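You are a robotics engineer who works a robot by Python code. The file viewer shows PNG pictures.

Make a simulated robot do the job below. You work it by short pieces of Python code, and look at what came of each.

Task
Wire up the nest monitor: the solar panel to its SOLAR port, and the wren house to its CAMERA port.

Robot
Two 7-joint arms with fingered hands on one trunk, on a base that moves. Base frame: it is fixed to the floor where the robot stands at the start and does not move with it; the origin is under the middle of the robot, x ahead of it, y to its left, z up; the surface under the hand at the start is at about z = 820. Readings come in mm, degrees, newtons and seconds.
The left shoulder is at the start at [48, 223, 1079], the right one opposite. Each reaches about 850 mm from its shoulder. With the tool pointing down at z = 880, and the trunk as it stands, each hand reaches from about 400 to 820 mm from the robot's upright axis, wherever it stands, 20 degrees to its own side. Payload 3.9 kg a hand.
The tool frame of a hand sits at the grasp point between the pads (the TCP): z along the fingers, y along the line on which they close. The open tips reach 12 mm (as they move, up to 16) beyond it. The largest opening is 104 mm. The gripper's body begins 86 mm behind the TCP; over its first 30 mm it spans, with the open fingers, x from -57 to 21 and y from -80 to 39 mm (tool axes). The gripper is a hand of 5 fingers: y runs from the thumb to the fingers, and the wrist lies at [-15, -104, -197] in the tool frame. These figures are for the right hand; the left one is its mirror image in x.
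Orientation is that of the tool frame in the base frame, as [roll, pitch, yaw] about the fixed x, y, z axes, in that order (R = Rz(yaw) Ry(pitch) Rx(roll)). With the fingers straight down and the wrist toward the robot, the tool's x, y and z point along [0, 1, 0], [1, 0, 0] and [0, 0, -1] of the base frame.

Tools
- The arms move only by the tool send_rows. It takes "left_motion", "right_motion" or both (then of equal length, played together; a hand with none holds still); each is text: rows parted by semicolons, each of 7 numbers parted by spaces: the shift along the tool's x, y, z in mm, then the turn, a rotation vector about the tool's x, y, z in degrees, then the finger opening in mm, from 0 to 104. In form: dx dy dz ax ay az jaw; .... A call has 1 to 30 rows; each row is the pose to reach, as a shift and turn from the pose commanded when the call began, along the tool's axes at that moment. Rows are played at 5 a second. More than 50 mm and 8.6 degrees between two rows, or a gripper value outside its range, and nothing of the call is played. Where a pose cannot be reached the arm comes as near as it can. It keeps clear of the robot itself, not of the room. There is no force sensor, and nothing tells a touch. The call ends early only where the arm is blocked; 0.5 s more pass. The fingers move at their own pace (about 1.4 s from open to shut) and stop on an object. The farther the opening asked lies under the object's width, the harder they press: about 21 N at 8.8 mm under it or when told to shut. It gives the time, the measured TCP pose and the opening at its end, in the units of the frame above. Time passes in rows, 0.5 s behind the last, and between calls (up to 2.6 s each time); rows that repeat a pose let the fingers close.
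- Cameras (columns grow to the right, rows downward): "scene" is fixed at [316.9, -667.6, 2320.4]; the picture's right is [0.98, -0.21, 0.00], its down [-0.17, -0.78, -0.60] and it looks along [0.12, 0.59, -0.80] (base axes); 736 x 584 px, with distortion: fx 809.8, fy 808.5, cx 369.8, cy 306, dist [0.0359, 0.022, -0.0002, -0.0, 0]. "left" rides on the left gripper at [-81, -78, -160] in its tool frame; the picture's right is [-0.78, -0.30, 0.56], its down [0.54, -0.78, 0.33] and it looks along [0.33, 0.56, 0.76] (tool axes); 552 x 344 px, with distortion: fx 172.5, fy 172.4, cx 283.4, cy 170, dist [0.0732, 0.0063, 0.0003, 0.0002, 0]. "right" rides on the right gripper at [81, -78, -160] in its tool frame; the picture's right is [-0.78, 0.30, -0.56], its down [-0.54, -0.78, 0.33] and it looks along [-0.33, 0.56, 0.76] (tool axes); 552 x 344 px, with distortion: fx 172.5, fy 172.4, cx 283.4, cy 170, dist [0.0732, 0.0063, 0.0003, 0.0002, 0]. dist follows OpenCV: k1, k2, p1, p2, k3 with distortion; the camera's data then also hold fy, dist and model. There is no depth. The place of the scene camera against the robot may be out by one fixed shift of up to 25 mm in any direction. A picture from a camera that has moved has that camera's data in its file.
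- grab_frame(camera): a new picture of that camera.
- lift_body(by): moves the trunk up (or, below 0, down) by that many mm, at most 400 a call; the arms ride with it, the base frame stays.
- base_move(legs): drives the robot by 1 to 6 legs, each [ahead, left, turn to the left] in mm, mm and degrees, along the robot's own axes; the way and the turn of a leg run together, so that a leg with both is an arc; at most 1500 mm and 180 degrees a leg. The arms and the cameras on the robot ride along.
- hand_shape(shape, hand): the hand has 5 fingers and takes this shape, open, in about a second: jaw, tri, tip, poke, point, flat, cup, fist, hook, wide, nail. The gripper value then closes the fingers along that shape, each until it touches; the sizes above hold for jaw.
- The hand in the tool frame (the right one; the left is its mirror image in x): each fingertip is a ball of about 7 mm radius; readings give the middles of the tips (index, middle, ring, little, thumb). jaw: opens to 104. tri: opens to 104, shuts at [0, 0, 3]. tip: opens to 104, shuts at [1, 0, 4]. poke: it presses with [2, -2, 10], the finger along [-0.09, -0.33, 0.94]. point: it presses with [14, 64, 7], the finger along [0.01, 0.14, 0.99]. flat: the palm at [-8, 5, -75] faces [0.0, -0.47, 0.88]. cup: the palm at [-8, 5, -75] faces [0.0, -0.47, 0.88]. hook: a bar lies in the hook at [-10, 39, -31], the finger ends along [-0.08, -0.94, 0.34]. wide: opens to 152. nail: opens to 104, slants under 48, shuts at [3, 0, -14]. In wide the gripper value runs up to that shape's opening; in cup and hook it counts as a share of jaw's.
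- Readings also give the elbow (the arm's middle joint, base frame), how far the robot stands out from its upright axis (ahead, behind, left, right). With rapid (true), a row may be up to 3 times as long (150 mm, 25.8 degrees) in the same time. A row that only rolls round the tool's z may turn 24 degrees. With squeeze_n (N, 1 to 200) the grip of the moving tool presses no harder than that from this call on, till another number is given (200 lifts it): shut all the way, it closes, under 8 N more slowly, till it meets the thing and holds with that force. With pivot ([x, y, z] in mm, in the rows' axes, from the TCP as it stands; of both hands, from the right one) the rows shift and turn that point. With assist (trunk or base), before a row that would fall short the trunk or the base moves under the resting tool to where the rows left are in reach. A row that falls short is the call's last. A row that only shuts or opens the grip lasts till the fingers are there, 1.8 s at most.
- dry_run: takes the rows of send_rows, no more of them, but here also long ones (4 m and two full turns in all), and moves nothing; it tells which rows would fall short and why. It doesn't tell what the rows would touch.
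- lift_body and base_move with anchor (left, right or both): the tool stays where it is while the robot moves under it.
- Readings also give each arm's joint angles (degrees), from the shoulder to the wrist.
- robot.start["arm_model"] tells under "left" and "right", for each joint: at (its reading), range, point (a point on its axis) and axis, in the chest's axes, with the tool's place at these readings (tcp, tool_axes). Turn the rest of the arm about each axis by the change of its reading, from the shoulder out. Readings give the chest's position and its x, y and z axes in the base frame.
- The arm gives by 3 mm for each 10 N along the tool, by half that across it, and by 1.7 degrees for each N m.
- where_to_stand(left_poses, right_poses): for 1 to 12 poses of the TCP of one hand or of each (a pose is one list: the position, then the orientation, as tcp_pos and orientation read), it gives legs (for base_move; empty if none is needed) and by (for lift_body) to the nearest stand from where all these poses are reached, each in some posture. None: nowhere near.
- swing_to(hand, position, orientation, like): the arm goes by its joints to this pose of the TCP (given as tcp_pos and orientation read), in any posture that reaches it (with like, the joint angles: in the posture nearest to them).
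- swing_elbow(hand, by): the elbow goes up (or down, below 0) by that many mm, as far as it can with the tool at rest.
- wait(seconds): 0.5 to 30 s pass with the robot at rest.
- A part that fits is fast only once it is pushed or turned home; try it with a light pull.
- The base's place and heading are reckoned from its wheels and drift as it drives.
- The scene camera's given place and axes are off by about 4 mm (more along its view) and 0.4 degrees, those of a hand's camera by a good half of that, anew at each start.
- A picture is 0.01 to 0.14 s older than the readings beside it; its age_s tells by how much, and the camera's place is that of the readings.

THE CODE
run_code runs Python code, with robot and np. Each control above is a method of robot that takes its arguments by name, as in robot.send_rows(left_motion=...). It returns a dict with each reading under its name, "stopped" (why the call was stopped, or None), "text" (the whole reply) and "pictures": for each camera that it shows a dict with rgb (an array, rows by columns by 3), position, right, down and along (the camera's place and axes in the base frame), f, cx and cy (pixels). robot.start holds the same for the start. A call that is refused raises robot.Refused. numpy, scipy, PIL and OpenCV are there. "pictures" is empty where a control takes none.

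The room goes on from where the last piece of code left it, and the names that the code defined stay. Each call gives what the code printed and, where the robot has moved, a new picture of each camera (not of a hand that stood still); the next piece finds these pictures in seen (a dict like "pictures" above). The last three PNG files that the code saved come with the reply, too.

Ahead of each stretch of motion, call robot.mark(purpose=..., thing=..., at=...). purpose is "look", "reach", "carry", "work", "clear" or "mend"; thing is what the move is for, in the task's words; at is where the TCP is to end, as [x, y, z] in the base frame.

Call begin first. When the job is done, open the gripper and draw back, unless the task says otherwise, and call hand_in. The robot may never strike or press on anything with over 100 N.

Request:
begin()

```text
The code runs in /workdir/runs/start0.
time_s: 0.0
left_tcp_pos: [400.3, 367.3, 1230.8]
left_orientation: [180.0, 0.0, 90.1]
left_opening: 103.7
left_shape: jaw
left_fingertips: [[-6.6, 58.1, 3.3], [10.6, 58.7, 4.1], [27.9, 59.4, 0.5], [43.1, 57.2, -18.8], [-0.9, -59.3, 2.5]]
left_joint angles: [8.9, 124.0, 37.9, 94.7, 116.7, -85.2, 24.3]
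left_elbow: [58.8, 488.2, 1271.6]
right_tcp_pos: [434.7, -43.9, 1264.0]
right_orientation: [-179.9, 0.0, 90.1]
right_opening: 103.6
right_shape: jaw
right_fingertips: [[6.0, 58.1, 2.9], [-10.7, 58.7, 4.3], [-27.9, 59.7, 0.3], [-42.7, 57.1, -19.4], [0.4, -58.0, 2.4]]
right_joint angles: [138.6, 18.4, -70.7, 81.9, -88.8, 110.9, -115.6]
right_elbow: [281.1, -308.3, 1295.4]
trunk travel left (down, up): [-200.0, 191.0]
robot x, y, heading: [-1.0, -0.7, 0.1]
stands out: [510.0, 415.0, 567.0, 382.0]
chest position: [9.1, 1.0, 1083.2]
chest axes: [[0.9913, -0.0002, -0.132], [0.0, 1.0, -0.0014], [0.132, 0.0014, 0.9913]]
at 0 s; pictures: scene, right, left
```

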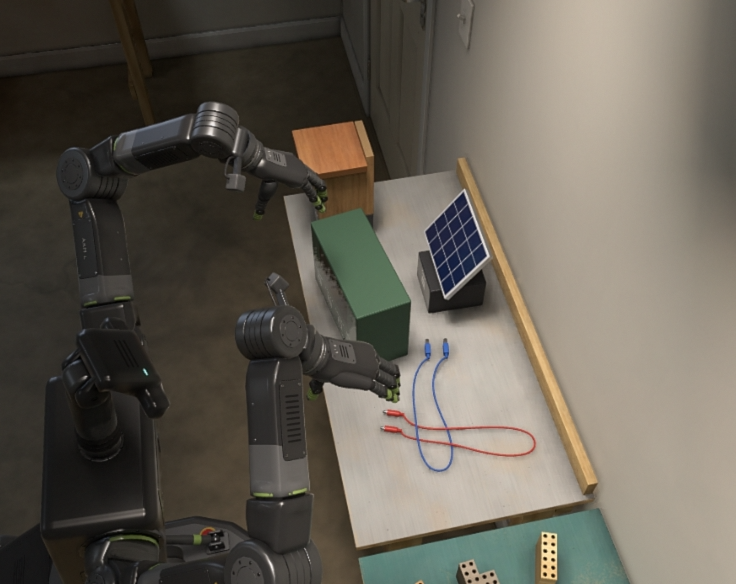

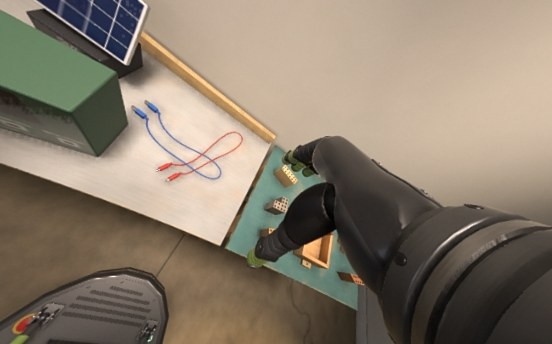

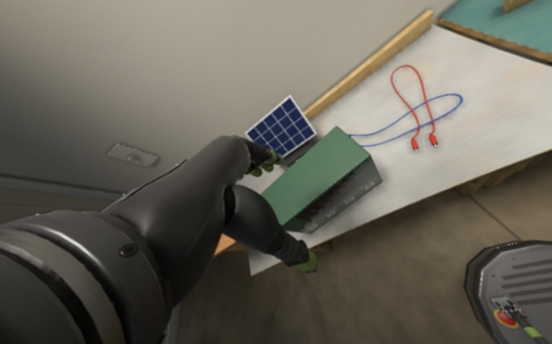

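```python
import cv2, json
from PIL import Image
S=robot.start
print(S.keys())
for k,v in S.items():
    if k not in('pictures','text'): print(k,v)
for c,p in S['pictures'].items():
    print(c,{k:v for k,v in p.items() if k!='rgb'})
def crop(p,x0,y0,x1,y1,s,name):
    im=Image.fromarray(p['rgb'] if isinstance(p,dict) else p).crop((x0,y0,x1,y1))
    im=im.resize((int((x1-x0)*s),int((y1-y0)*s)),Image.BICUBIC); im.save(name)
P=S['pictures']
crop(P['scene'],270,100,520,380,4,'a.png')
crop(P['scene'],350,320,560,490,5,'b.png')
crop(P['right'],0,0,280,220,4,'c.png')
```

```text
dict_keys(['stopped', 'text', 'time_s', 'left_tcp_pos', 'left_orientation', 'left_opening', 'left_shape', 'left_fingertips', 'left_joint angles', 'left_elbow', 'right_tcp_pos', 'right_orientation', 'right_opening', 'right_shape', 'right_fingertips', 'right_joint angles', 'right_elbow', 'trunk travel left (down, up)', 'robot x, y, heading', 'stands out', 'chest position', 'chest axes', 'pictures', 'arm_model'])
stopped None
time_s 0.0
left_tcp_pos [400.3, 367.3, 1230.8]
left_orientation [180.0, 0.0, 90.1]
left_opening 103.7
left_shape jaw
left_fingertips [[-6.6, 58.1, 3.3], [10.6, 58.7, 4.1], [27.9, 59.4, 0.5], [43.1, 57.2, -18.8], [-0.9, -59.3, 2.5]]
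left_joint angles [8.9, 124.0, 37.9, 94.7, 116.7, -85.2, 24.3]
left_elbow [58.8, 488.2, 1271.6]
right_tcp_pos [434.7, -43.9, 1264.0]
right_orientation [-179.9, 0.0, 90.1]
right_opening 103.6
right_shape jaw
right_fingertips [[6.0, 58.1, 2.9], [-10.7, 58.7, 4.3], [-27.9, 59.7, 0.3], [-42.7, 57.1, -19.4], [0.4, -58.0, 2.4]]
right_joint angles [138.6, 18.4, -70.7, 81.9, -88.8, 110.9, -115.6]
right_elbow [281.1, -308.3, 1295.4]
trunk travel left (down, up) [-200.0, 191.0]
robot x, y, heading [-1.0, -0.7, 0.1]
stands out [510.0, 415.0, 567.0, 382.0]
chest position [9.1, 1.0, 1083.2]
chest axes [[0.9913, -0.0002, -0.132], [0.0, 1.0, -0.0014], [0.132, 0.0014, 0.9913]]
arm_model {'left': {'at': [8.87, 123.97, 37.88, 94.67, 116.71, -85.21, 24.32], 'range': [[-66.0, 170.0], [-23.0, 147.0], [-147.0, 147.0], [2.0, 144.0], [-164.0, 164.0], [-115.0, 115.0], [-172.0, 172.0]], 'point': [[39.2, 152.0, 0.8], [39.1, 221.5, 0.9], [30.6, 302.9, 55.2], [24.8, 486.1, 194.6], [92.5, 462.3, 262.5], [237.6, 378.0, 381.3], [276.2, 378.1, 342.2]], 'axis': [[0.0002, -1.0, -0.0014], [0.9879, 0.0, 0.1549], [0.0867, -0.8285, -0.5532], [0.708, 0.4419, -0.5509], [-0.7056, 0.4101, -0.5778], [-0.2919, -0.9113, -0.2903], [-0.7022, -0.0018, 0.7119]], 'slides': [False, False, False, False, False, False, False], 'tcp': [367.2, 363.4, 199.6], 'tool_axes': [[-0.0013, 1.0, 0.0012], [0.9912, 0.0012, 0.1324], [0.1324, 0.0014, -0.9912]]}, 'right': {'at': [138.65, 18.4, -70.68, 81.89, -88.84, 110.9, -115.63], 'range': [[-66.0, 170.0], [-23.0, 147.0], [-147.0, 147.0], [2.0, 144.0], [-164.0, 164.0], [-115.0, 115.0], [-172.0, 172.0]], 'point': [[39.2, -155.1, 0.3], [39.2, -224.6, 0.2], [100.8, -255.7, 70.2], [243.4, -310.4, 242.4], [259.6, -237.8, 307.5], [267.2, -64.8, 418.4], [305.7, -64.7, 379.2]], 'axis': [[0.0002,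 -1.0, -0.0014], [0.7511, 0.0011, -0.6602], [0.6265, -0.3166, 0.7122], [-0.7777, -0.3148, 0.5441], [0.037, 0.8412, 0.5395], [-0.6431, 0.4333, -0.6314], [0.7013, 0.0022, -0.7128]], 'slides': [False, False, False, False, False, False, False], 'tcp': [396.5, -49.3, 236.6], 'tool_axes': [[-0.001, 1.0, 0.0022], [0.9914, 0.0007, 0.1311], [0.1311, 0.0023, -0.9914]]}}
scene {'position': array([ 316.9, -667.6, 2320.4]), 'right': array([ 0.9785, -0.2062,  0.    ]), 'down': array([-0.1651, -0.7838, -0.5987]), 'along': array([ 0.1234,  0.5858, -0.801 ]), 'f': 809.8, 'cx': 369.8, 'cy': 306.0, 'fy': 808.5, 'dist': array([ 0.0359,  0.022 , -0.0002, -0.    ,  0.    ]), 'model': 'radial', 'age_s': 0.026}
right {'position': array([ 355.4,   34.9, 1425. ]), 'right': array([ 0.2973, -0.7757,  0.5567]), 'down': array([-0.7768, -0.5355, -0.3315]), 'along': array([ 0.5553, -0.3339, -0.7618]), 'f': 172.5, 'cx': 283.4, 'cy': 170.0, 'fy': 172.4, 'dist': array([0.0732, 0.0063, 0.0003, 0.0002, 0.    ]), 'model': 'radial', 'age_s': 0.037}
left {'position': array([ 323.4,  286.3, 1390.2]), 'right': array([-0.2932, -0.778 , -0.5558]), 'down': array([-0.7779,  0.532 , -0.3344]), 'along': array([ 0.5558,  0.3344, -0.7611]), 'f': 172.5, 'cx': 283.4, 'cy': 170.0, 'fy': 172.4, 'dist': array([0.0732, 0.0063, 0.0003, 0.0002, 0.    ]), 'model': 'radial', 'age_s': 0.018}
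at 0 s; pictures: a.png, b.png, c.png
```

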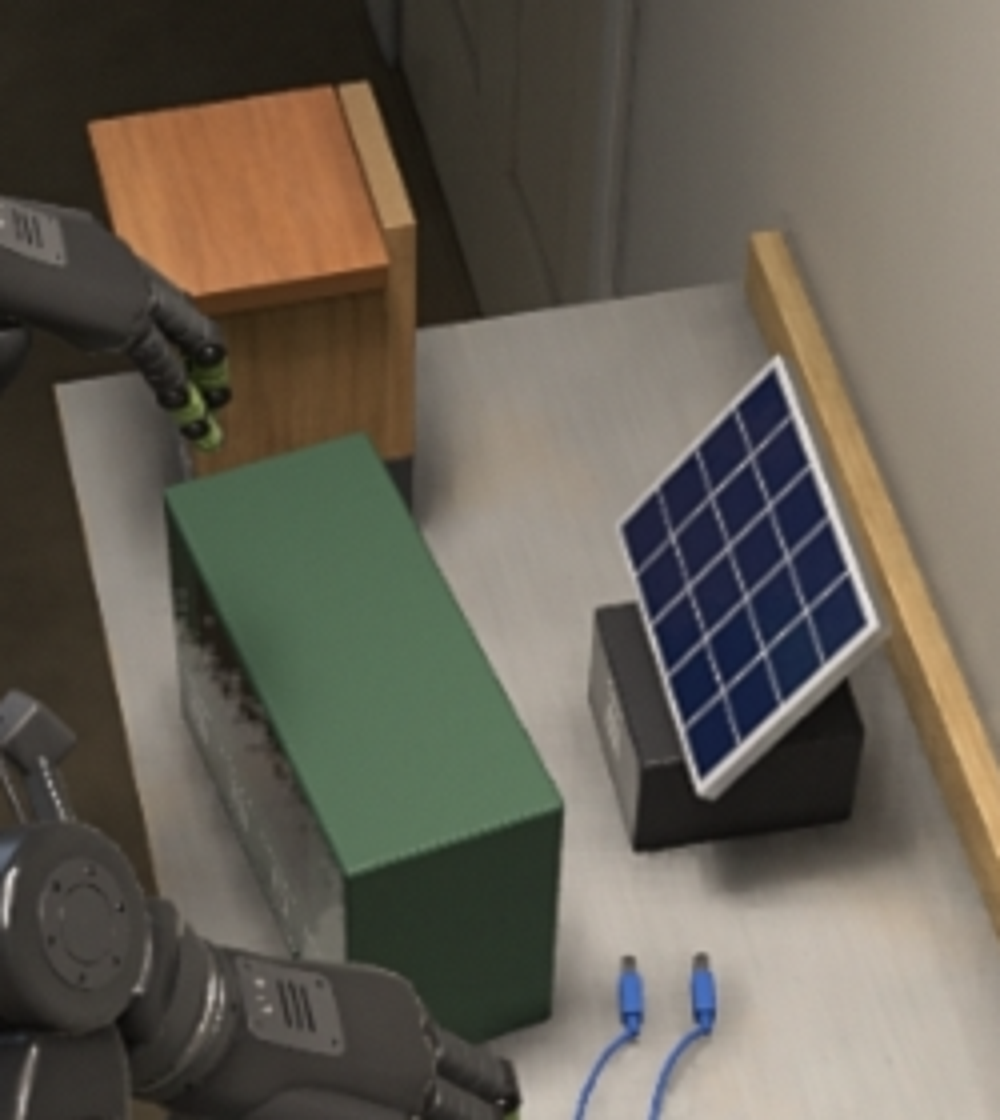

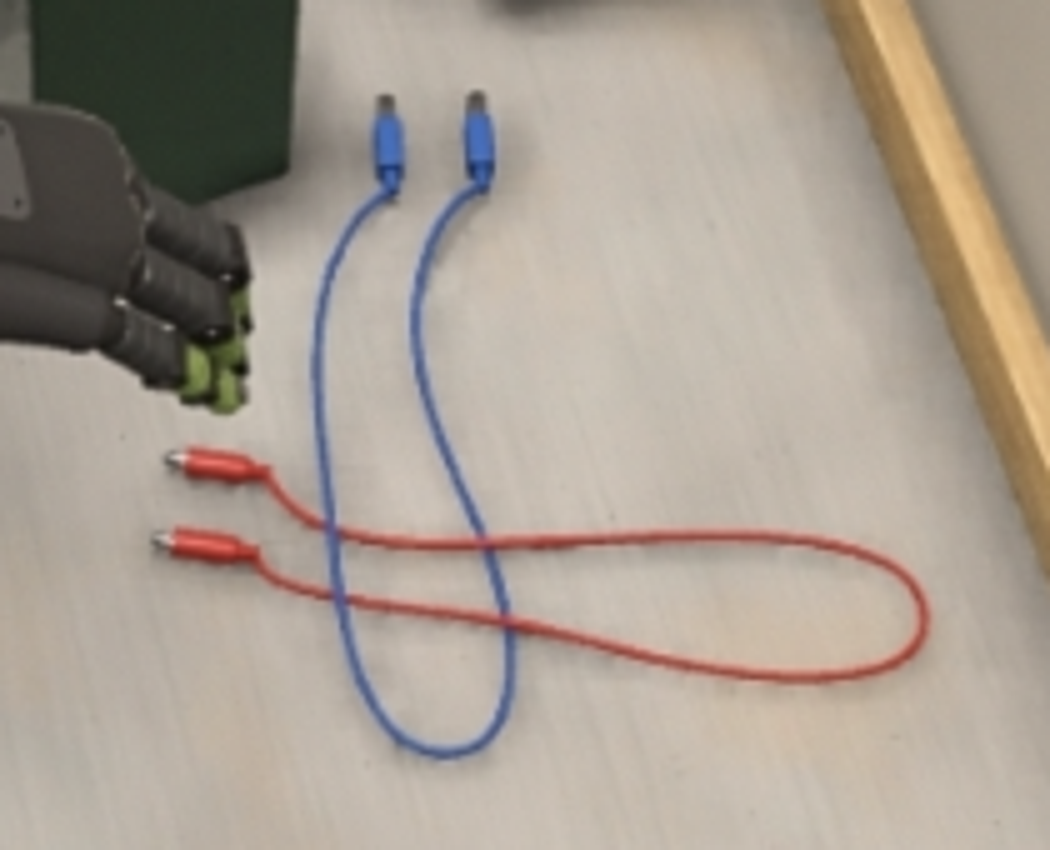

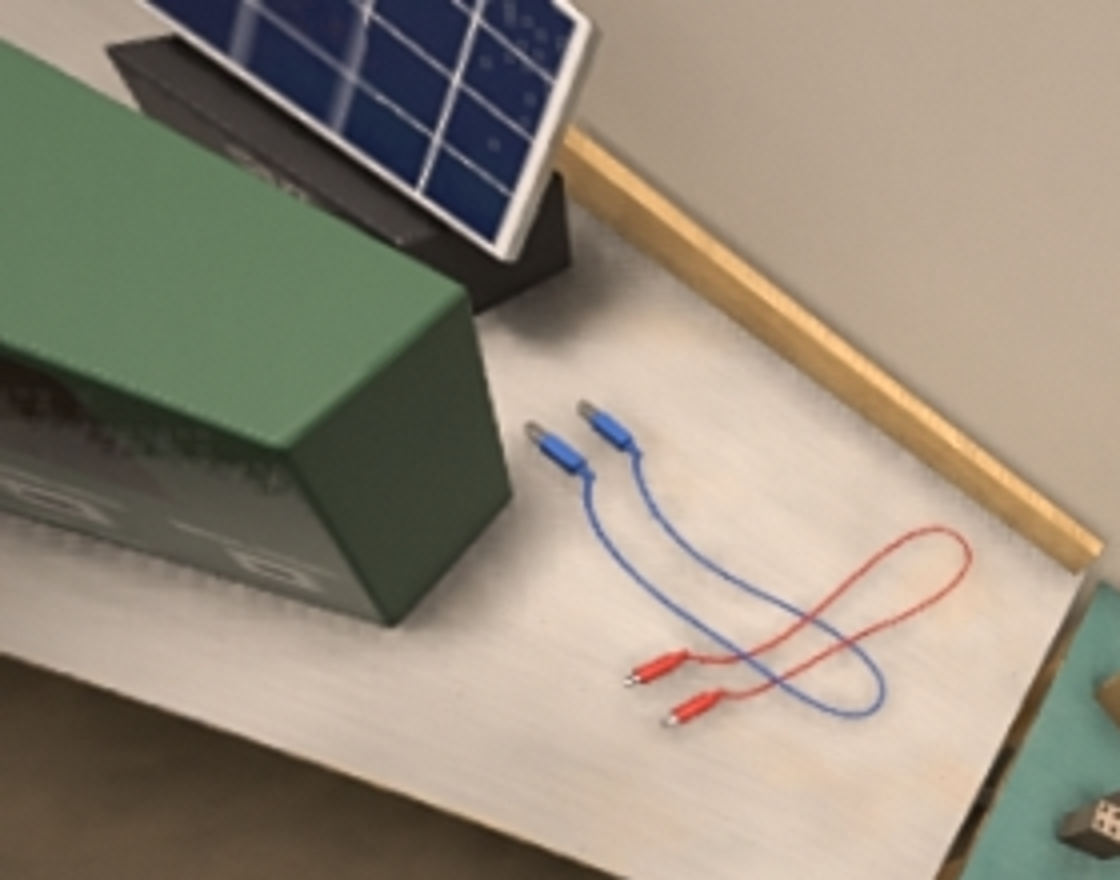

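```python
from scipy.spatial.transform import Rotation as Rot
from scipy.optimize import least_squares
np.set_printoptions(precision=1,suppress=True,linewidth=160)
def Kof(p): return np.array([[p['f'],0,p['cx']],[0,p['fy'],p['cy']],[0,0,1.]])
def Rc(p):
    M=np.array([p['right'],p['down'],p['along']],float)
    u,s,vt=np.linalg.svd(M); return u@vt
def ray(p,uv):
    n=cv2.undistortPointsIter(np.array([[uv]],float),Kof(p),np.array(p['dist'],float),None,None,(3,100,1e-10))[0,0]
    d=Rc(p).T@np.array([n[0],n[1],1.]); return np.array(p['position'],float),d/np.linalg.norm(d)
def proj(p,X):
    X=np.atleast_2d(np.array(X,float)); Xc=(X-p['position'])@Rc(p).T
    uv,_=cv2.projectPoints(Xc,np.zeros(3),np.zeros(3),Kof(p),np.array(p['dist'],float))
    return uv[:,0] if len(X)>1 else uv[0,0]
def onz(p,uv,z):
    o,d=ray(p,uv); return o+d*(z-o[2])/d[2]
def onplane(p,uv,P0,n):
    o,d=ray(p,uv); return o+d*((np.array(P0)-o)@n)/(d@n)
def tri(*obs):
    A=np.zeros((3,3));b=np.zeros(3);rs=[]
    for p,uv in obs:
        o,d=ray(p,uv);M=np.eye(3)-np.outer(d,d);A+=M;b+=M@o;rs.append((o,M))
    X=np.linalg.solve(A,b)
    return X,[round(float(np.linalg.norm(M@(X-o))),1) for o,M in rs]
def cz(x0,y0,s): return lambda u,v:(x0+(u+.5)/s-.5,y0+(v+.5)/s-.5)
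a=cz(270,100,4);b=cz(350,320,5);c=cz(0,0,4)
sc,rr,ll=P['scene'],P['right'],P['left']
for n,u,v in [('mon top near-front',a(348,875),c(288,448)),('mon top near-back',a(562,803),c(468,287)),('mon bot near-back',a(551,1017),c(511,494)),
  ('blue1 tip',b(385,95),c(528,424)),('blue2 tip',b(476,92),c(580,403)),('red1 tip',b(165,460),c(625,684)),('red2 tip',b(152,541),c(664,724)),
  ('blue1 end',b(390,178),c(580,468)),('blue2 end',b(482,175),c(630,446)),('red1 end',b(250,468),c(682,657)),('red2 end',b(240,548),c(716,696)),
  ('solar base top near-front',a(640,765),c(400,243)),('solar base bot near-back',a(850,818),c(570,263)),('solar base top far-front',a(597,608),c(108,48)),('panel low near',a(703,785),c(500,250))]:
    print(n,*tri((sc,u),(rr,v)))
crop(ll,200,60,480,290,4,'a.png')
```

```text
mon top near-front [ 479.2  219.5 1079. ] [2.5, 2.5]
mon top near-back [ 590.6  250.1 1061.4] [0.3, 0.3]
mon bot near-back [596.2 257.8 865. ] [3.7, 3.7]
blue1 tip [642.6 279.3 876.2] [2.1, 2.1]
blue2 tip [682.6 276.  869.9] [1.2, 1.2]
red1 tip [518.9 139.8 848.7] [6.2, 6.2]
red2 tip [507.  106.7 843.5] [6.7, 6.7]
blue1 end [637.8 245.7 865.5] [4.0, 4.0]
blue2 end [676.6 239.3 863.4] [2.9, 2.9]
red1 end [550.5 123.5 859.5] [6.1, 6.1]
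red2 end [539.4  92.1 851.4] [6.0, 6.0]
solar base top near-front [660.8 344.6 953. ] [0.8, 0.8]
solar base bot near-back [791.3 354.5 858.1] [0.2, 0.2]
solar base top far-front [665.8 455.2 950.3] [3.6, 3.6]
panel low near [686.6 315.1 966. ] [0.9, 0.9]
at 0 s; pictures: a.png
```

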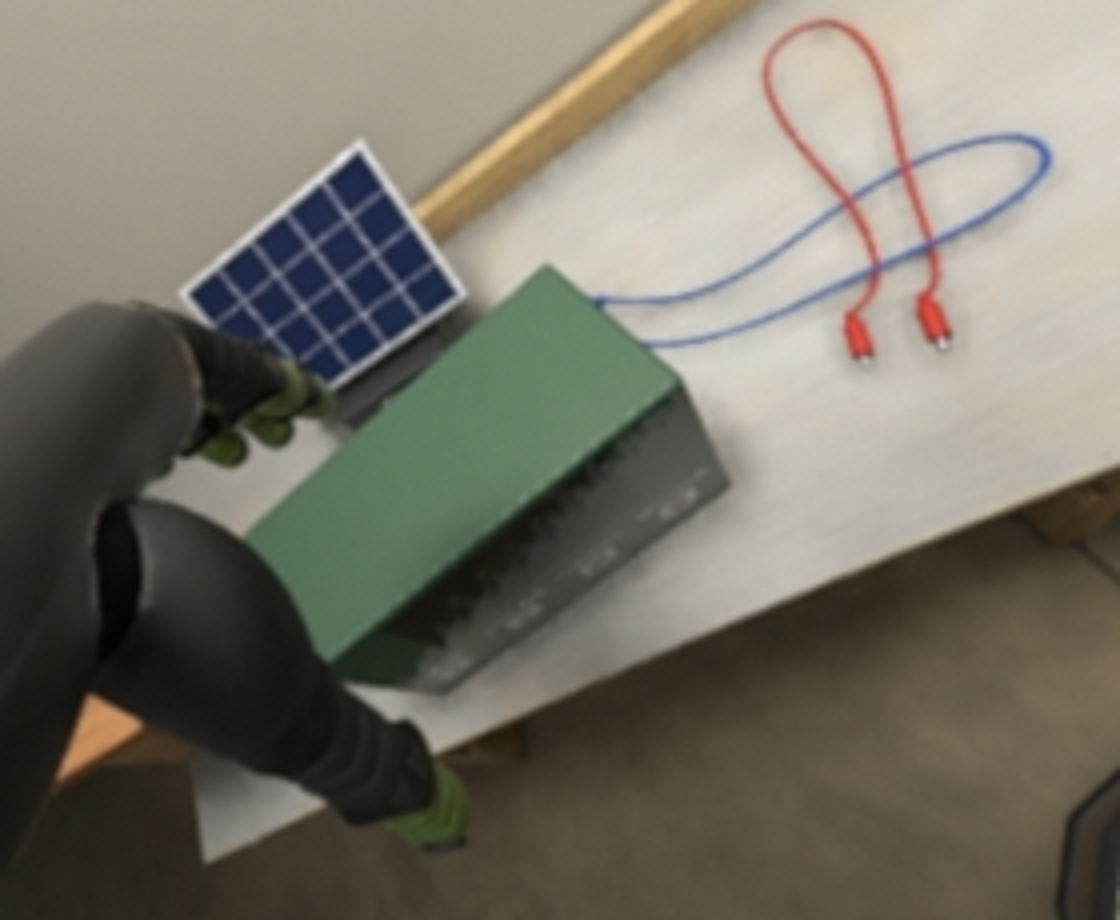

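```python
l=cz(200,60,4)
pts=[('mon top near-front',a(348,875),c(288,448),l(678,380)),('mon top near-back',a(562,803),c(468,287),l(548,264)),
 ('mon bot near-front',None,c(392,626),l(731,485)),
 ('red1 tip',b(165,460),c(625,684),l(866,365)),('red2 tip',b(152,541),c(664,724),l(944,352)),
 ('red1 end',b(250,468),c(682,657),l(852,315)),('red2 end',b(240,548),c(716,696),l(927,297)),
 ('red loop',b(927,620),c(958,533),l(812,22)),('blue loop',b(447,756),c(878,707),l(1048,152)),
 ('panel low near',a(703,790),c(503,255),l(464,296)) ,('panel top near',a(880,625),c(592,25),l(360,141)),
 ('cross1',b(330,527),c(747,657),l(876,268)),('cross2',b(340,598),c(778,682),l(930,244)),('cross3',b(487,543),c(808,617),l(849,198)),('cross4',b(507,622),c(848,641),l(902,168))]
for n,u,v,w in pts:
    X,e=tri((rr,v),(ll,w)); print(n,X,e, (proj(sc,X)-u) if u else '')
```

```text
mon top near-front [ 501.   252.6 1021.5] [0.7, 0.7] [8.3 0.7]
mon top near-back [ 611.7  270.  1025.7] [1.5, 1.5] [7.2 1.4]
mon bot near-front [497.5 251.9 840.5] [1.1, 1.1] 
red1 tip [526.7 143.6 843.4] [0.2, 0.2] [ 5.5 -2.9]
red2 tip [513.2 109.4 840.5] [1.1, 1.1] [ 5.3 -3. ]
red1 end [561.6 128.8 845.5] [0.2, 0.2] [ 6.5 -1.9]
red2 end [546.6  95.1 847.7] [0.1, 0.1] [ 5.3 -2.9]
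red loop [778.6  19.9 873.2] [3.7, 3.7] [ -9.8 -11.8]
blue loop [602.4  -5.9 836.9] [3.3, 3.3] [ 2.8 -2.8]
panel low near [707.8 331.6 932. ] [0.7, 0.7] [6.3 1.2]
panel top near [ 789.7  327.5 1051.9] [0.5, 0.5] [6.1 2. ]
cross1 [588.   96.9 836.9] [0.5, 0.5] [ 6.5 -0.7]
cross2 [582.1  68.5 838.9] [0.2, 0.2] [ 5.1 -2.7]
cross3 [639.5  79.8 848.8] [0.2, 0.2] [ 1.9 -4. ]
cross4 [643.1  44.5 840.2] [0.2, 0.2] [ 3.9 -2.9]
at 0 s; pictures: none, as the robot has not moved
```

```python
good=[q for q in pts if q[1] and 'loop' not in q[0] and q[0]!='cross3']
Xs=np.array([tri((rr,q[2]),(ll,q[3]))[0] for q in good]); Us=np.array([q[1] for q in good])
def shifted(p,d):
    q=dict(p); q['position']=np.array(p['position'])+d; return q
r=least_squares(lambda d:np.r_[(proj(shifted(sc,d),Xs)-Us).ravel(),d/25],np.zeros(3))
print(r.x,r.fun); DS=r.x; sc2=shifted(sc,DS)
ZT=835
for n,u,z in [('table near-front',(357,548),ZT),('table far-front',(284,196),ZT),('table far back',(456,171),ZT),('table near back',(592,498),ZT),
 ('mon top nf',a(348,875),1022),('mon top nb',a(562,803),1022),('mon top ff',a(167,490),1022),('mon top fb',a(363,434),1022),('mon bot nb',a(551,1017),ZT),('mon bot ff',a(183,715),ZT),
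 ('solar bot nf',a(635,850),ZT),('solar bot nb',a(850,818),ZT),('solar bot ff',a(590,695),ZT),
 ('wren bot nb',a(412,510),ZT),
 ('blue1 tip',b(385,95),ZT+7),('blue2 tip',b(476,92),ZT+7),('blue1 end',b(390,178),ZT+7),('blue2 end',b(482,175),ZT+7)]:
    print(n,onz(sc2,u,z))
def ortho(p,x0,x1,y0,y1,z,s):
    xs=np.arange(x1,x0,-1/s);ys=np.arange(y1,y0,-1/s)
    Y,X=np.meshgrid(ys,xs);Pn=np.c_[X.ravel(),Y.ravel(),np.full(X.size,z)]
    uv=fproj(p,Pn).reshape(*X.shape,2).astype(np.float32)
    return cv2.remap(p['rgb'],uv[...,0],uv[...,1],cv2.INTER_CUBIC)
def fproj(p,X):
    Xc=(X-p['position'])@Rc(p).T; z=np.where(Xc[:,2]>1,Xc[:,2],1e-3); x=Xc[:,0]/z;y=Xc[:,1]/z
    k1,k2,p1,p2,k3=p['dist'];r2=x*x+y*y;f=1+k1*r2+k2*r2*r2+k3*r2**3
    return np.clip(np.c_[p['f']*(x*f+2*p1*x*y+p2*(r2+2*x*x))+p['cx'],p['fy']*(y*f+p1*(r2+2*y*y)+2*p2*x*y)+p['cy']],-1e4,1e4)
Image.fromarray(ortho(sc2,350,950,-200,900,ZT,1.2)).save('a.png')
def face(p,O,ux,uy,w,h,s):
    U,V=np.meshgrid(np.arange(w[0],w[1],1/s),np.arange(h[1],h[0],-1/s))
    Pn=np.array(O)+U.reshape(-1,1)*np.array(ux)+V.reshape(-1,1)*np.array(uy)
    uv=fproj(p,Pn).reshape(*U.shape,2).astype(np.float32)
    return cv2.remap(p['rgb'],uv[...,0],uv[...,1],cv2.INTER_CUBIC)
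t=np.radians(9);ux=[np.sin(t),-np.cos(t),0]
Image.fromarray(np.vstack([face(q,[499,252,ZT],ux,[0,0,1],(-300,20),(-10,120),3) for q in (rr,ll,sc2)])).save('b.png')
```

```text
[ 18.2  17.5 -29.6] [ 0.9  0.5  1.   0.8 -1.1 -1.2 -1.4 -0.8  0.3 -0.1 -1.1 -0.8  1.3  0.6  1.8  0.4  0.6  1.4 -0.8 -0.3 -1.4 -0.4  0.7  0.7 -1.2]
table near-front [ 422.4 -122.3  835. ]
table far-front [420.7 794.5 835. ]
table far back [864.4 791.9 835. ]
table near back [ 878.1 -118.3  835. ]
mon top nf [ 499.5  253.7 1022. ]
mon top nb [ 611.  275. 1022.]
mon top ff [ 455.3  520.8 1022. ]
mon top fb [ 565.   539.3 1022. ]
mon bot nb [611.9 272.  835. ]
mon bot ff [453.2 518.2 835. ]
solar bot nf [683.8 370.9 835. ]
solar bot nb [807.4 367.7 835. ]
solar bot ff [686.  484.3 835. ]
wren bot nb [615.3 646.7 835. ]
blue1 tip [660.6 297.6 842. ]
blue2 tip [699.6 291.  842. ]
blue1 end [652.1 255.4 842. ]
blue2 end [690.9 248.8 842. ]
at 0 s; pictures: a.png, b.png
```

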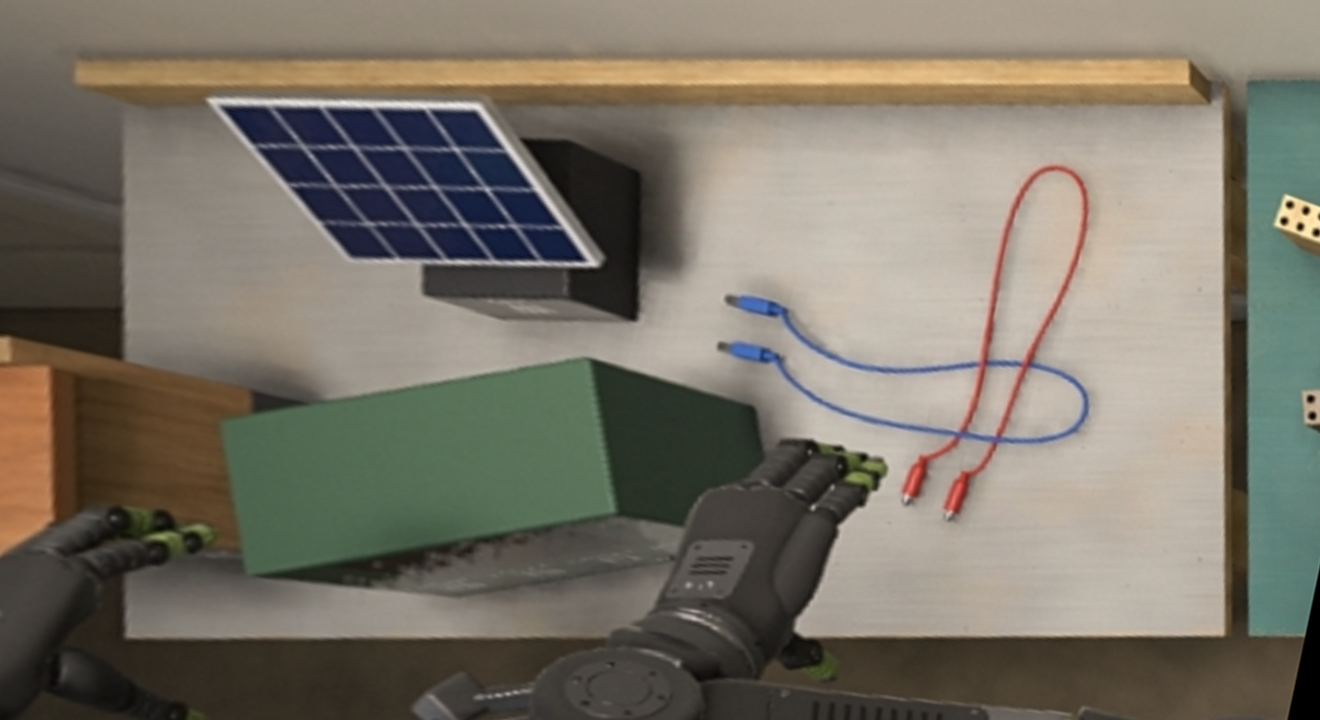

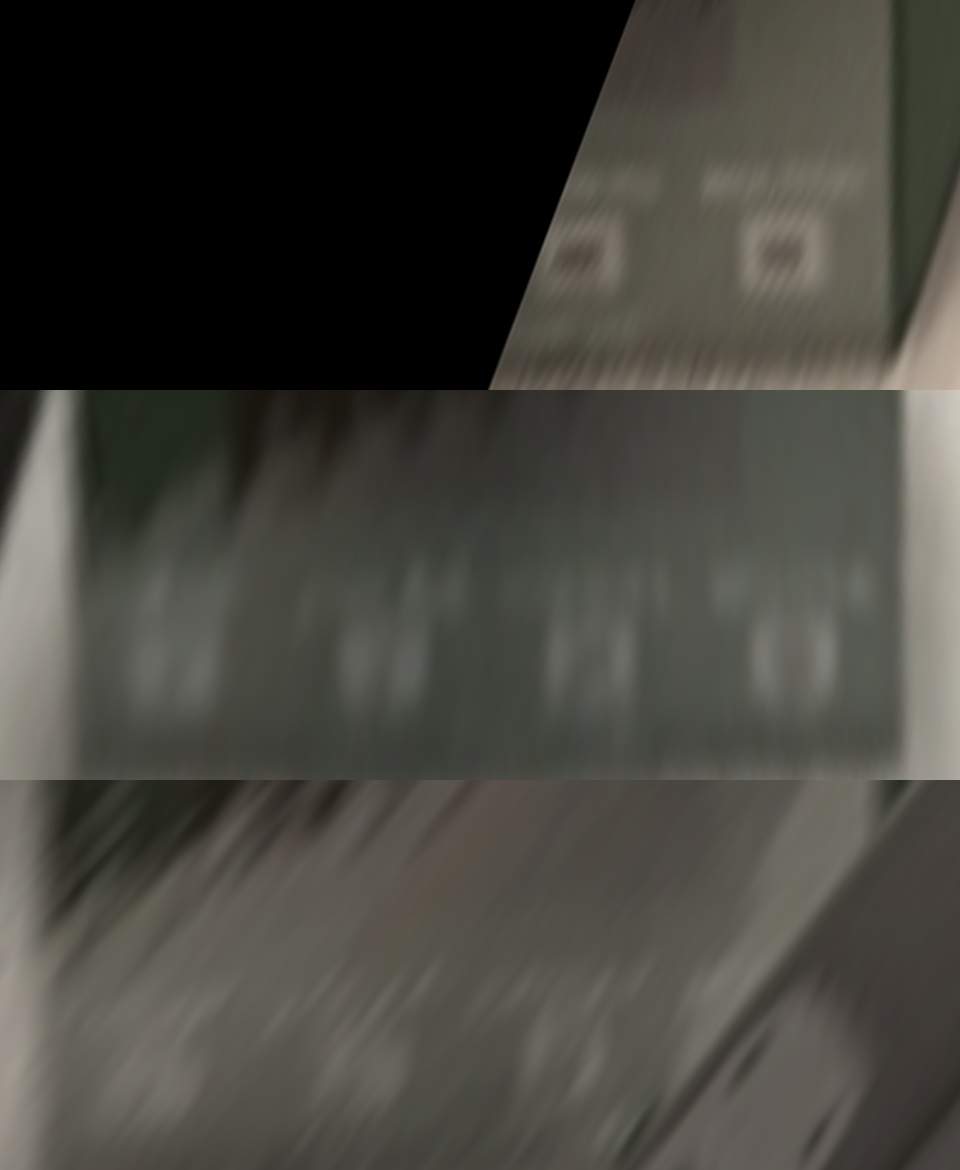

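```python
Image.fromarray(np.vstack([face(q,[684,371,ZT],[0,-1,0],[0,0,1],(-140,30),(-10,110),4) for q in (rr,sc2)])).save('b.png')
A=np.hstack([ortho(q,500,700,0,170,ZT+3,3) for q in (sc2,rr,ll)])
Image.fromarray(A).save('a.png')
crop(sc,370,325,470,445,9,'c.png')
import inspect
print([m for m in dir(robot) if not m.startswith('_')])
```

```text
['Refused', 'start']
at 0 s; pictures: b.png, a.png, c.png
```

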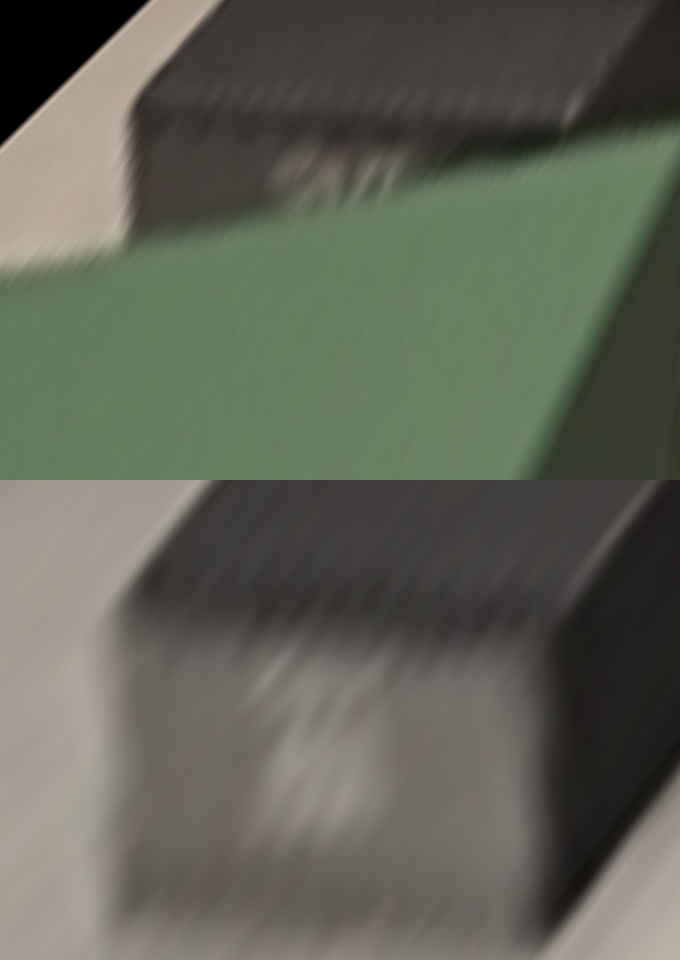

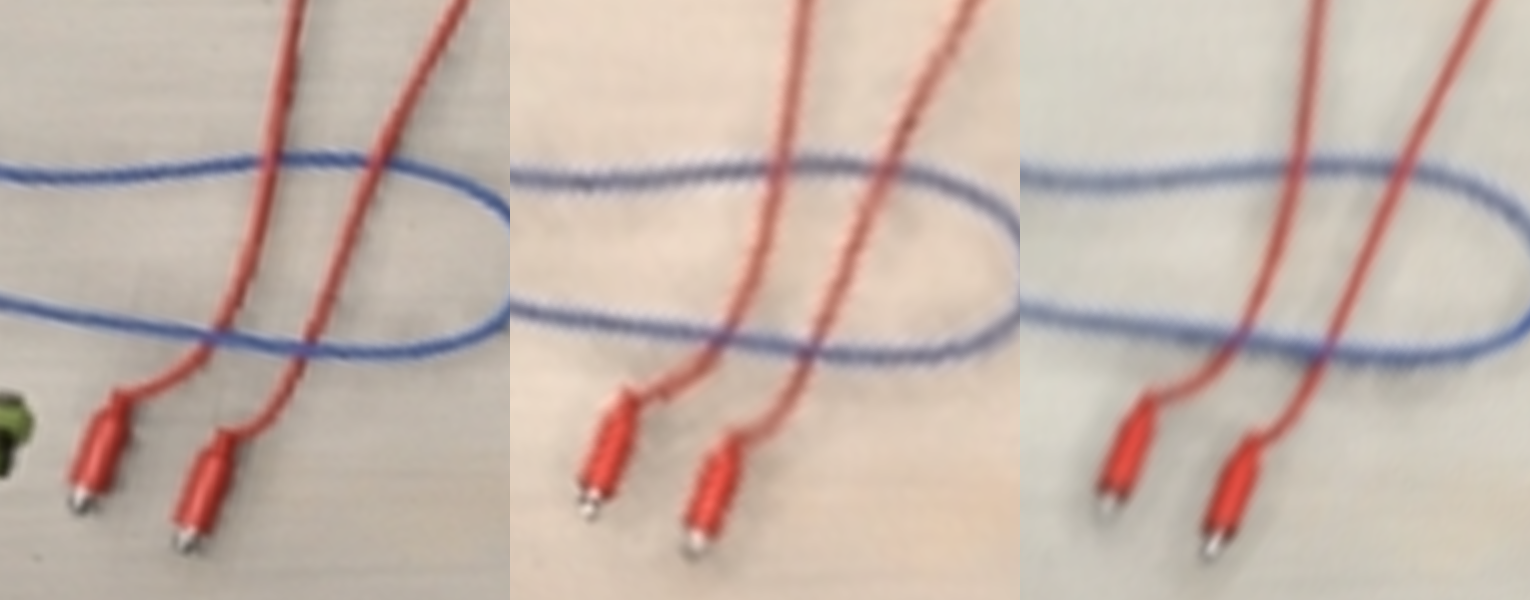

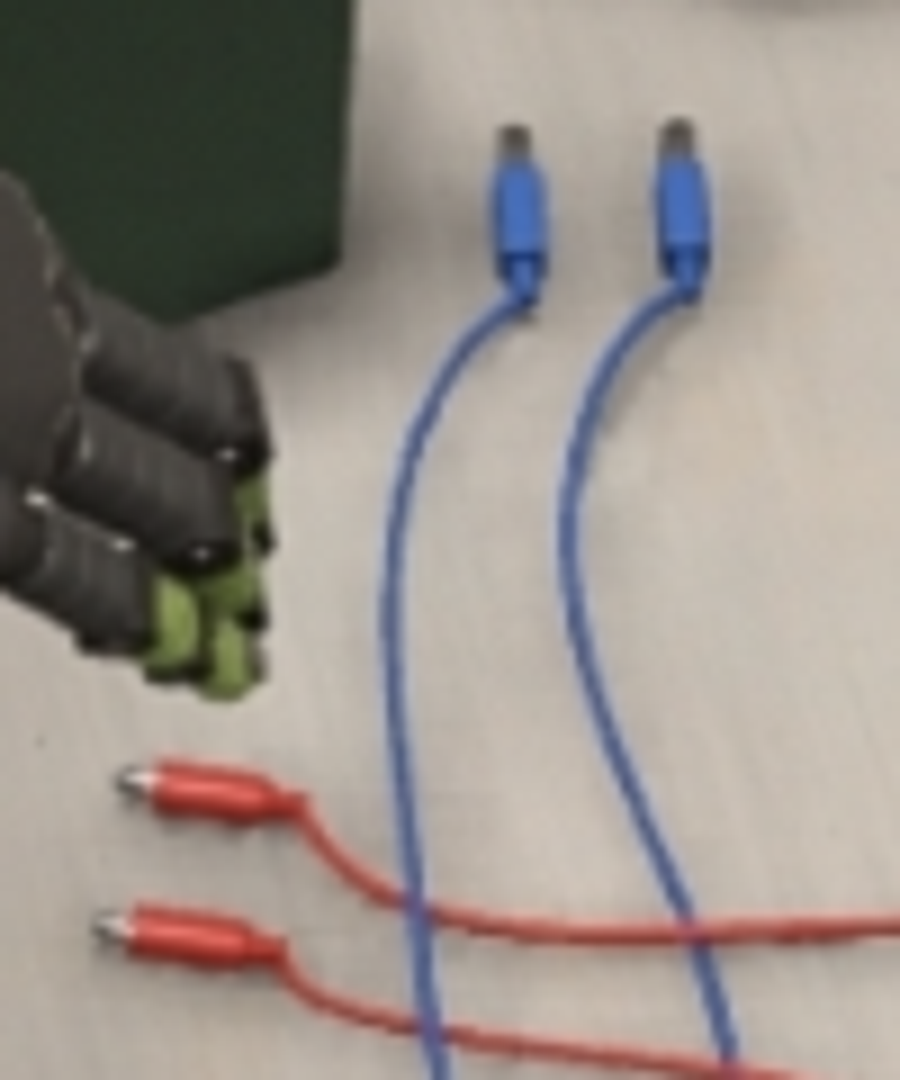

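```python
print('back board top near', onplane(sc2,a(413,225),[615.3,646.7,835],[0,1,0]), 'base top',onplane(sc2,a(413,457),[615.3,646.7,835],[0,1,0]))
zt=onplane(sc2,a(413,225),[615.3,646.7,835],[0,1,0])[2]
for n,u in [('bb nb',a(413,225)),('bb nf',a(382,228)),('bb fb',a(367,82)),('bb ff',a(338,86))]: print(n,onz(sc2,u,zt))
for z in (zt-40,zt-25,zt-10):
  print(z,[onz(sc2,u,z) for u in (a(389,265),a(334,86),a(88,122),a(190,298))])
print('side front low',onplane(sc2,a(195,470),[615.3,646.7,835],[0,1,0]))
for n,u,w in [('panel top far',a(779,356),l(180,294)),('panel top near',a(880,625),l(360,141)),('panel low near',a(703,790),l(464,296))]:
    print(n,*tri((sc2,u),(ll,w)))
print(onz(sc2,a(617,527),932))
crop(sc,270,110,390,250,8,'a.png')
crop(sc,200,90,420,420,3.5,'b.png')
crop(ll,190,200,310,300,8,'c.png')
```

```text
back board top near [ 615.2  646.7 1065.6] base top [615.8 646.7 881.4]
bb nb [ 615.2  646.7 1065.6]
bb nf [ 598.1  647.9 1065.6]
bb fb [ 614.1  767.2 1065.6]
bb ff [ 597.3  767.3 1065.6]
1025.624592237307 [array([ 604.5,  660.1, 1025.6]), array([ 603.6,  814. , 1025.6]), array([ 457.7,  812.5, 1025.6]), array([ 491.1,  657.1, 1025.6])]
1040.624592237307 [array([ 601.3,  644.6, 1040.6]), array([ 600.4,  796.7, 1040.6]), array([ 456.2,  795.1, 1040.6]), array([ 489.3,  641.6, 1040.6])]
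1055.624592237307 [array([ 598.1,  629.1, 1055.6]), array([ 597.2,  779.3, 1055.6]), array([ 454.8,  777.8, 1055.6]), array([ 487.4,  626.1, 1055.6])]
side front low [485.6 646.7 898.8]
panel top far [ 787.7  519.  1055.5] [0.7, 0.7]
panel top near [ 785.5  327.  1055.2] [0.4, 0.4]
panel low near [704.5 331.3 935. ] [0.2, 0.2]
[706.7 523.9 932. ]
at 0 s; pictures: a.png, b.png, c.png
```

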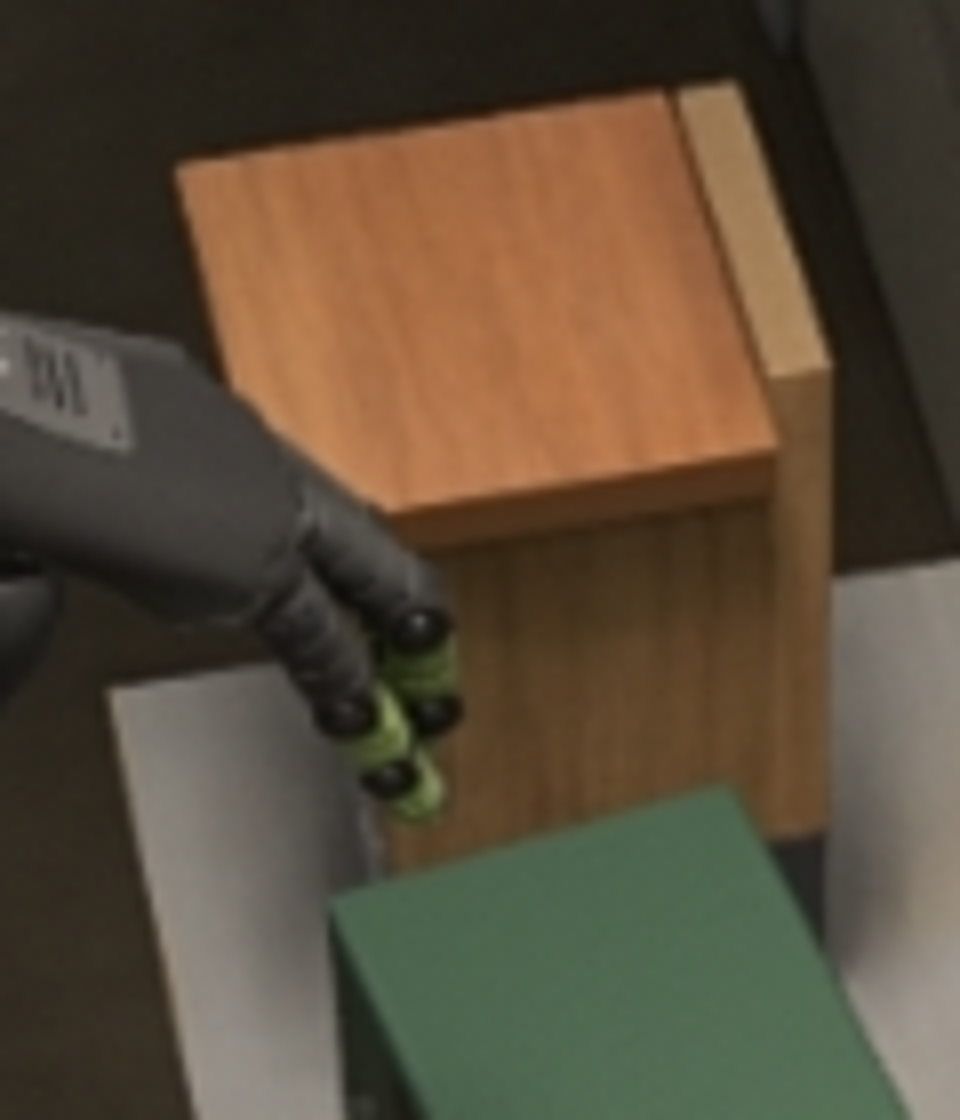

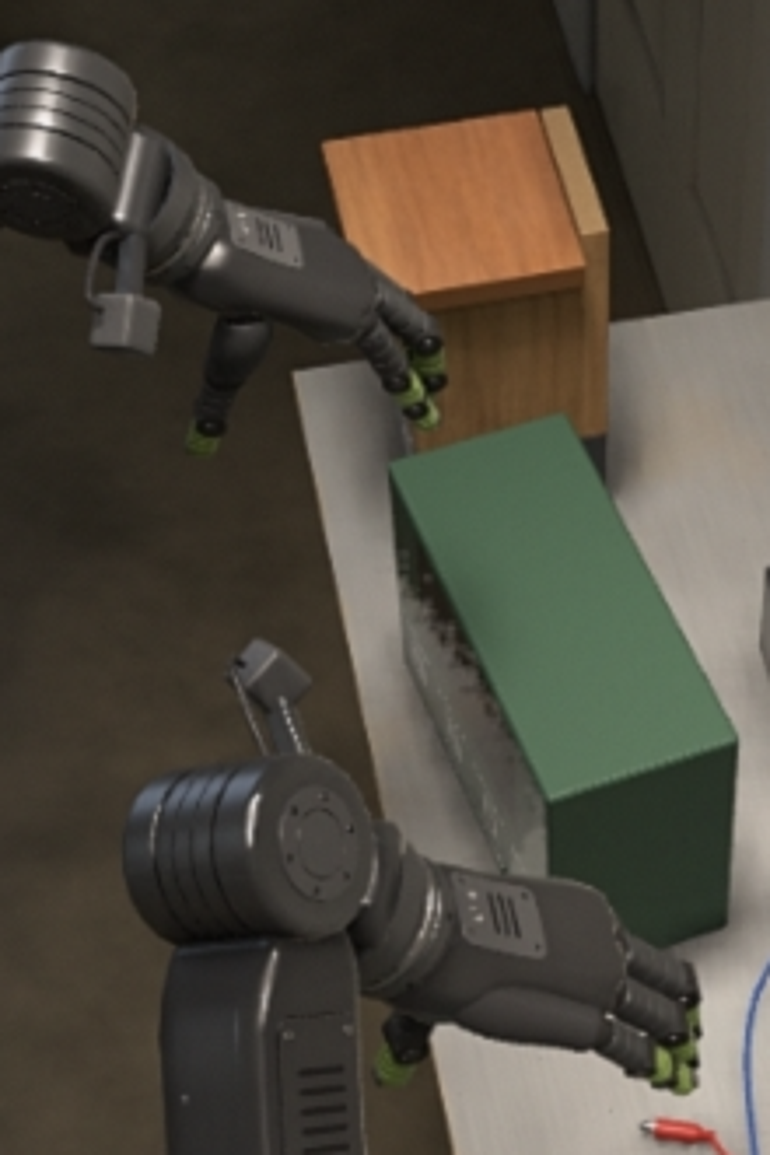

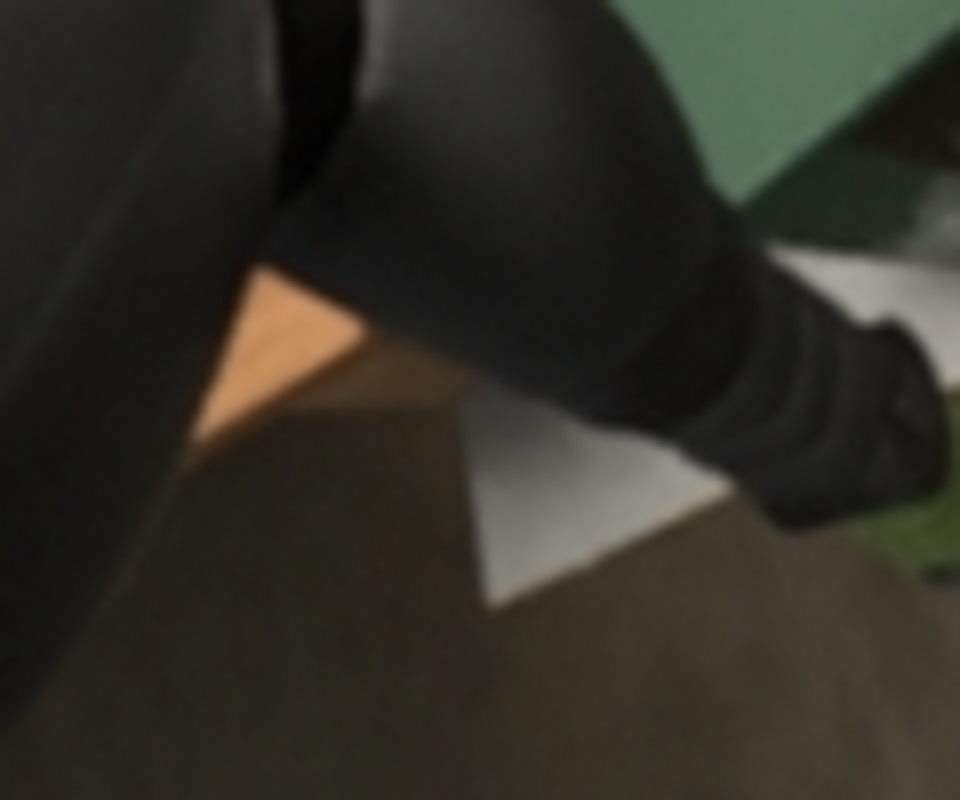

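```python
AM=S['arm_model']; ST=dict(S)
def Rm(rpy): return Rot.from_euler('xyz',rpy,degrees=True).as_matrix()
def rpy(R): return Rot.from_matrix(R).as_euler('xyz',degrees=True)
def rv(v): return Rot.from_rotvec(np.radians(np.array(v,float))).as_matrix()
def Rz(d): return rv([0,0,d])
def pose(h,st=None):
    st=st or ST; return np.array(st[h+'_tcp_pos'],float),Rm(st[h+'_orientation'])
def chest(st=None):
    st=st or ST; return np.array(st['chest position'],float),np.array(st['chest axes'],float).T
def fk(h,q,ch=None):
    m=AM[h];cp,cR=ch or chest();R=np.eye(3);t=np.zeros(3);pts_=[];ax=[]
    for i in range(7):
        p=np.array(m['point'][i]);a_=np.array(m['axis'][i]);a_=a_/np.linalg.norm(a_)
        pts_.append(cp+cR@(R@p+t));ax.append(cR@R@a_)
        Ri=rv(a_*(q[i]-m['at'][i])); t=R@(p-Ri@p)+t; R=R@Ri
    return cp+cR@(R@np.array(m['tcp'])+t),cR@R@np.array(m['tool_axes']).T,np.array(pts_),np.array(ax)
def ik(h,p,R,q0,ch=None,w=0.02):
    rg=np.array(AM[h]['range']);q0=np.clip(q0,rg[:,0]+3.1,rg[:,1]-3.1)
    def f(q):
        pp,RR,_,_=fk(h,q,ch); return np.r_[pp-p,np.degrees(Rot.from_matrix(RR@R.T).as_rotvec())*4,w*(q-q0)]
    r=least_squares(f,q0,bounds=(rg[:,0]+3,rg[:,1]-3),max_nfev=60); return r.x,np.linalg.norm(r.fun[:6])
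for h in('left','right'): print(fk(h,S[h+'_joint angles'])[0],pose(h)[0],fk(h,S[h+'_joint angles'])[2][[3,5]])
# obstacles: centre, R, half
def box(c0,yaw,dx,dy,z0,z1):
    R=Rz(yaw);return (np.array([c0[0],c0[1],0])+R@np.array([dx/2,dy/2,0])+[0,0,(z0+z1)/2],R,np.array([dx/2,dy/2,(z1-z0)/2]))
OB={'table':box((421,-122),0,460,916,780,835),'mon':box((499,252),9.5,114,272,835,1022),'sbase':box((684,371),-1,124,113,835,915),
    'wren':box((485,647),0,130,120,835,1066),'roof':box((455,632),0,145,150,1030,1052),'wall':box((870,-500),0,100,1500,700,2000)}
pa=np.degrees(np.arctan2(1055-934,786-705))
OB['panel']=(np.array([749,425,992.]),rv([0,-pa,0]),np.array([73,97,5.]))
def sd(B,X):
    c_,R,hf=B;q=np.abs((X-c_)@R)-hf;return np.linalg.norm(np.maximum(q,0),axis=1)+np.minimum(q.max(1),0)
def seg(a_,b_,r0,r1,n): return [list(np.array(a_)+(np.array(b_)-np.array(a_))*t)+[r0+(r1-r0)*t] for t in np.linspace(0,1,n)]
def handS(h,op=15,tips=None):
    g=op/2+7;s=[]
    s+=seg([4,g,3],[10,g*.6+22,-35],7,9,4)+seg([10,g*.6+22,-35],[13,20,-78],9,11,4)
    s+=seg([0,-g,3],[0,-g*.6-25,-45],7,11,4)+seg([0,-g*.6-25,-45],[-3,-55,-105],11,20,4)
    for x,z in((-11,-12),(-28,-15),(-47,-25)): s+=seg([x,g,z],[x,g*.6+22,z-25],7,9,3)+seg([x,g*.6+22,z-25],[x,20,-78],9,11,3)
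    for x in(5,-17,-41): s+=seg([x,15,-85],[x*.5-7,-45,-130],17,22,4)
    s+=seg([-15,-50,-132],[-15,-80,-165],32,42,3)
    s+=[[81,-78,-160,22]]+seg([81,-78,-160],[20,-80,-165],10,10,4)
    s=np.array(s,float)
    if h=='left': s[:,0]*=-1
    return s
def clear(h,p,R,q=None,ch=None,op=15,skip=()):
    s=handS(h,op);X=p+s[:,:3]@R.T;r=s[:,3]
    X=np.vstack([X,p+R@np.array([-15 if h=='right' else 15,-104,-197])]);r=np.r_[r,62]
    if q is not None:
        J=fk(h,q,ch)[2];e=np.array(seg(J[5],J[3],48,58,6)+seg(J[3],J[1],58,60,6));X=np.vstack([X,e[:,:3]]);r=np.r_[r,e[:,3]]
    out={}
    for n,B in OB.items():
        if n in skip: continue
        d=sd(B,X)-r;i=int(d.argmin())
        if d[i]<40: out[n]=(round(float(d[i])),i)
    return out
print(len(handS('right')))
def camof(h,p,R):
    p0,R0=pose(h,S);c0=P[h];q=dict(c0);M=R@R0.T
    q['position']=p+M@(c0['position']-p0)
    for k in('right','down','along'): q[k]=M@c0[k]
    return q
MU=np.array([-np.sin(np.radians(9.5)),np.cos(np.radians(9.5)),0]);M0=np.array([499,252,835.])
ports=np.array([M0+MU*s+[0,0,35] for s in(37,105,173,241)]+[[485,707,865]])
R0=Rm([180,0,90])
for p,R in [([350,520,800],R0),([350,560,820],Rz(0)@rv([0,-20,0])@R0),([360,600,860],Rz(20)@rv([0,-30,0])@R0),([360,640,850],Rz(30)@rv([0,-40,0])@R0)]:
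    p=np.array(p,float);cm=camof('left',p,R);q,e=ik('left',p,R,np.array(S['left_joint angles']))
    print(p,cm['position'],q,round(e,1),clear('left',p,R,q,op=104));print(fproj(cm,ports).T)
```

```text
[ 399.3  364.4 1232.3] [ 400.3  367.3 1230.8] [[  59.3  487.3 1272.3]
 [ 294.7  379.1 1429.5]]
[ 433.5  -48.  1265. ] [ 434.7  -43.9 1264. ] [[ 282.6 -309.1 1291.6]
 [ 329.6  -63.2 1462.4]]
54
[350. 520. 800.] [273.  439.1 959.4] [-32.   56.2  48.  113.7  69.3 -65.6  -2.8] 0.0 {'table': (5, 3), 'mon': (39, 3)}
[[ 444.   348.8  288.   241.9  142.2]
 [-177.7  -47.2   31.7   88.1  176.3]]
[350. 560. 820.] [223.1 479.1 943.4] [-30.3  42.9  55.8 110.3  79.1 -53.7 -24.4] 0.0 {'table': (8, 0)}
[[473.2 396.4 340.8 296.6 201.3]
 [-80.3  -2.5  52.5  95.2 173.1]]
[360. 600. 860.] [250.1 473.9 959.5] [-25.7  37.6  57.  116.6  54.8 -47.5  -0.7] 0.0 {}
[[1600.5  688.4  476.5  382.3  262.4]
 [-638.2  -83.2   45.6  102.5  163. ]]
[360. 640. 850.] [260.6 489.2 922.6] [-18.4  29.1  54.8 113.6  42.4 -37.2  -0.3] 0.0 {}
[[ 10000.    5860.     778.2    467.2    292.1]
 [-10000.   -3012.2   -116.6     60.8    153. ]]
at 0 s; pictures: none, as the robot has not moved
```

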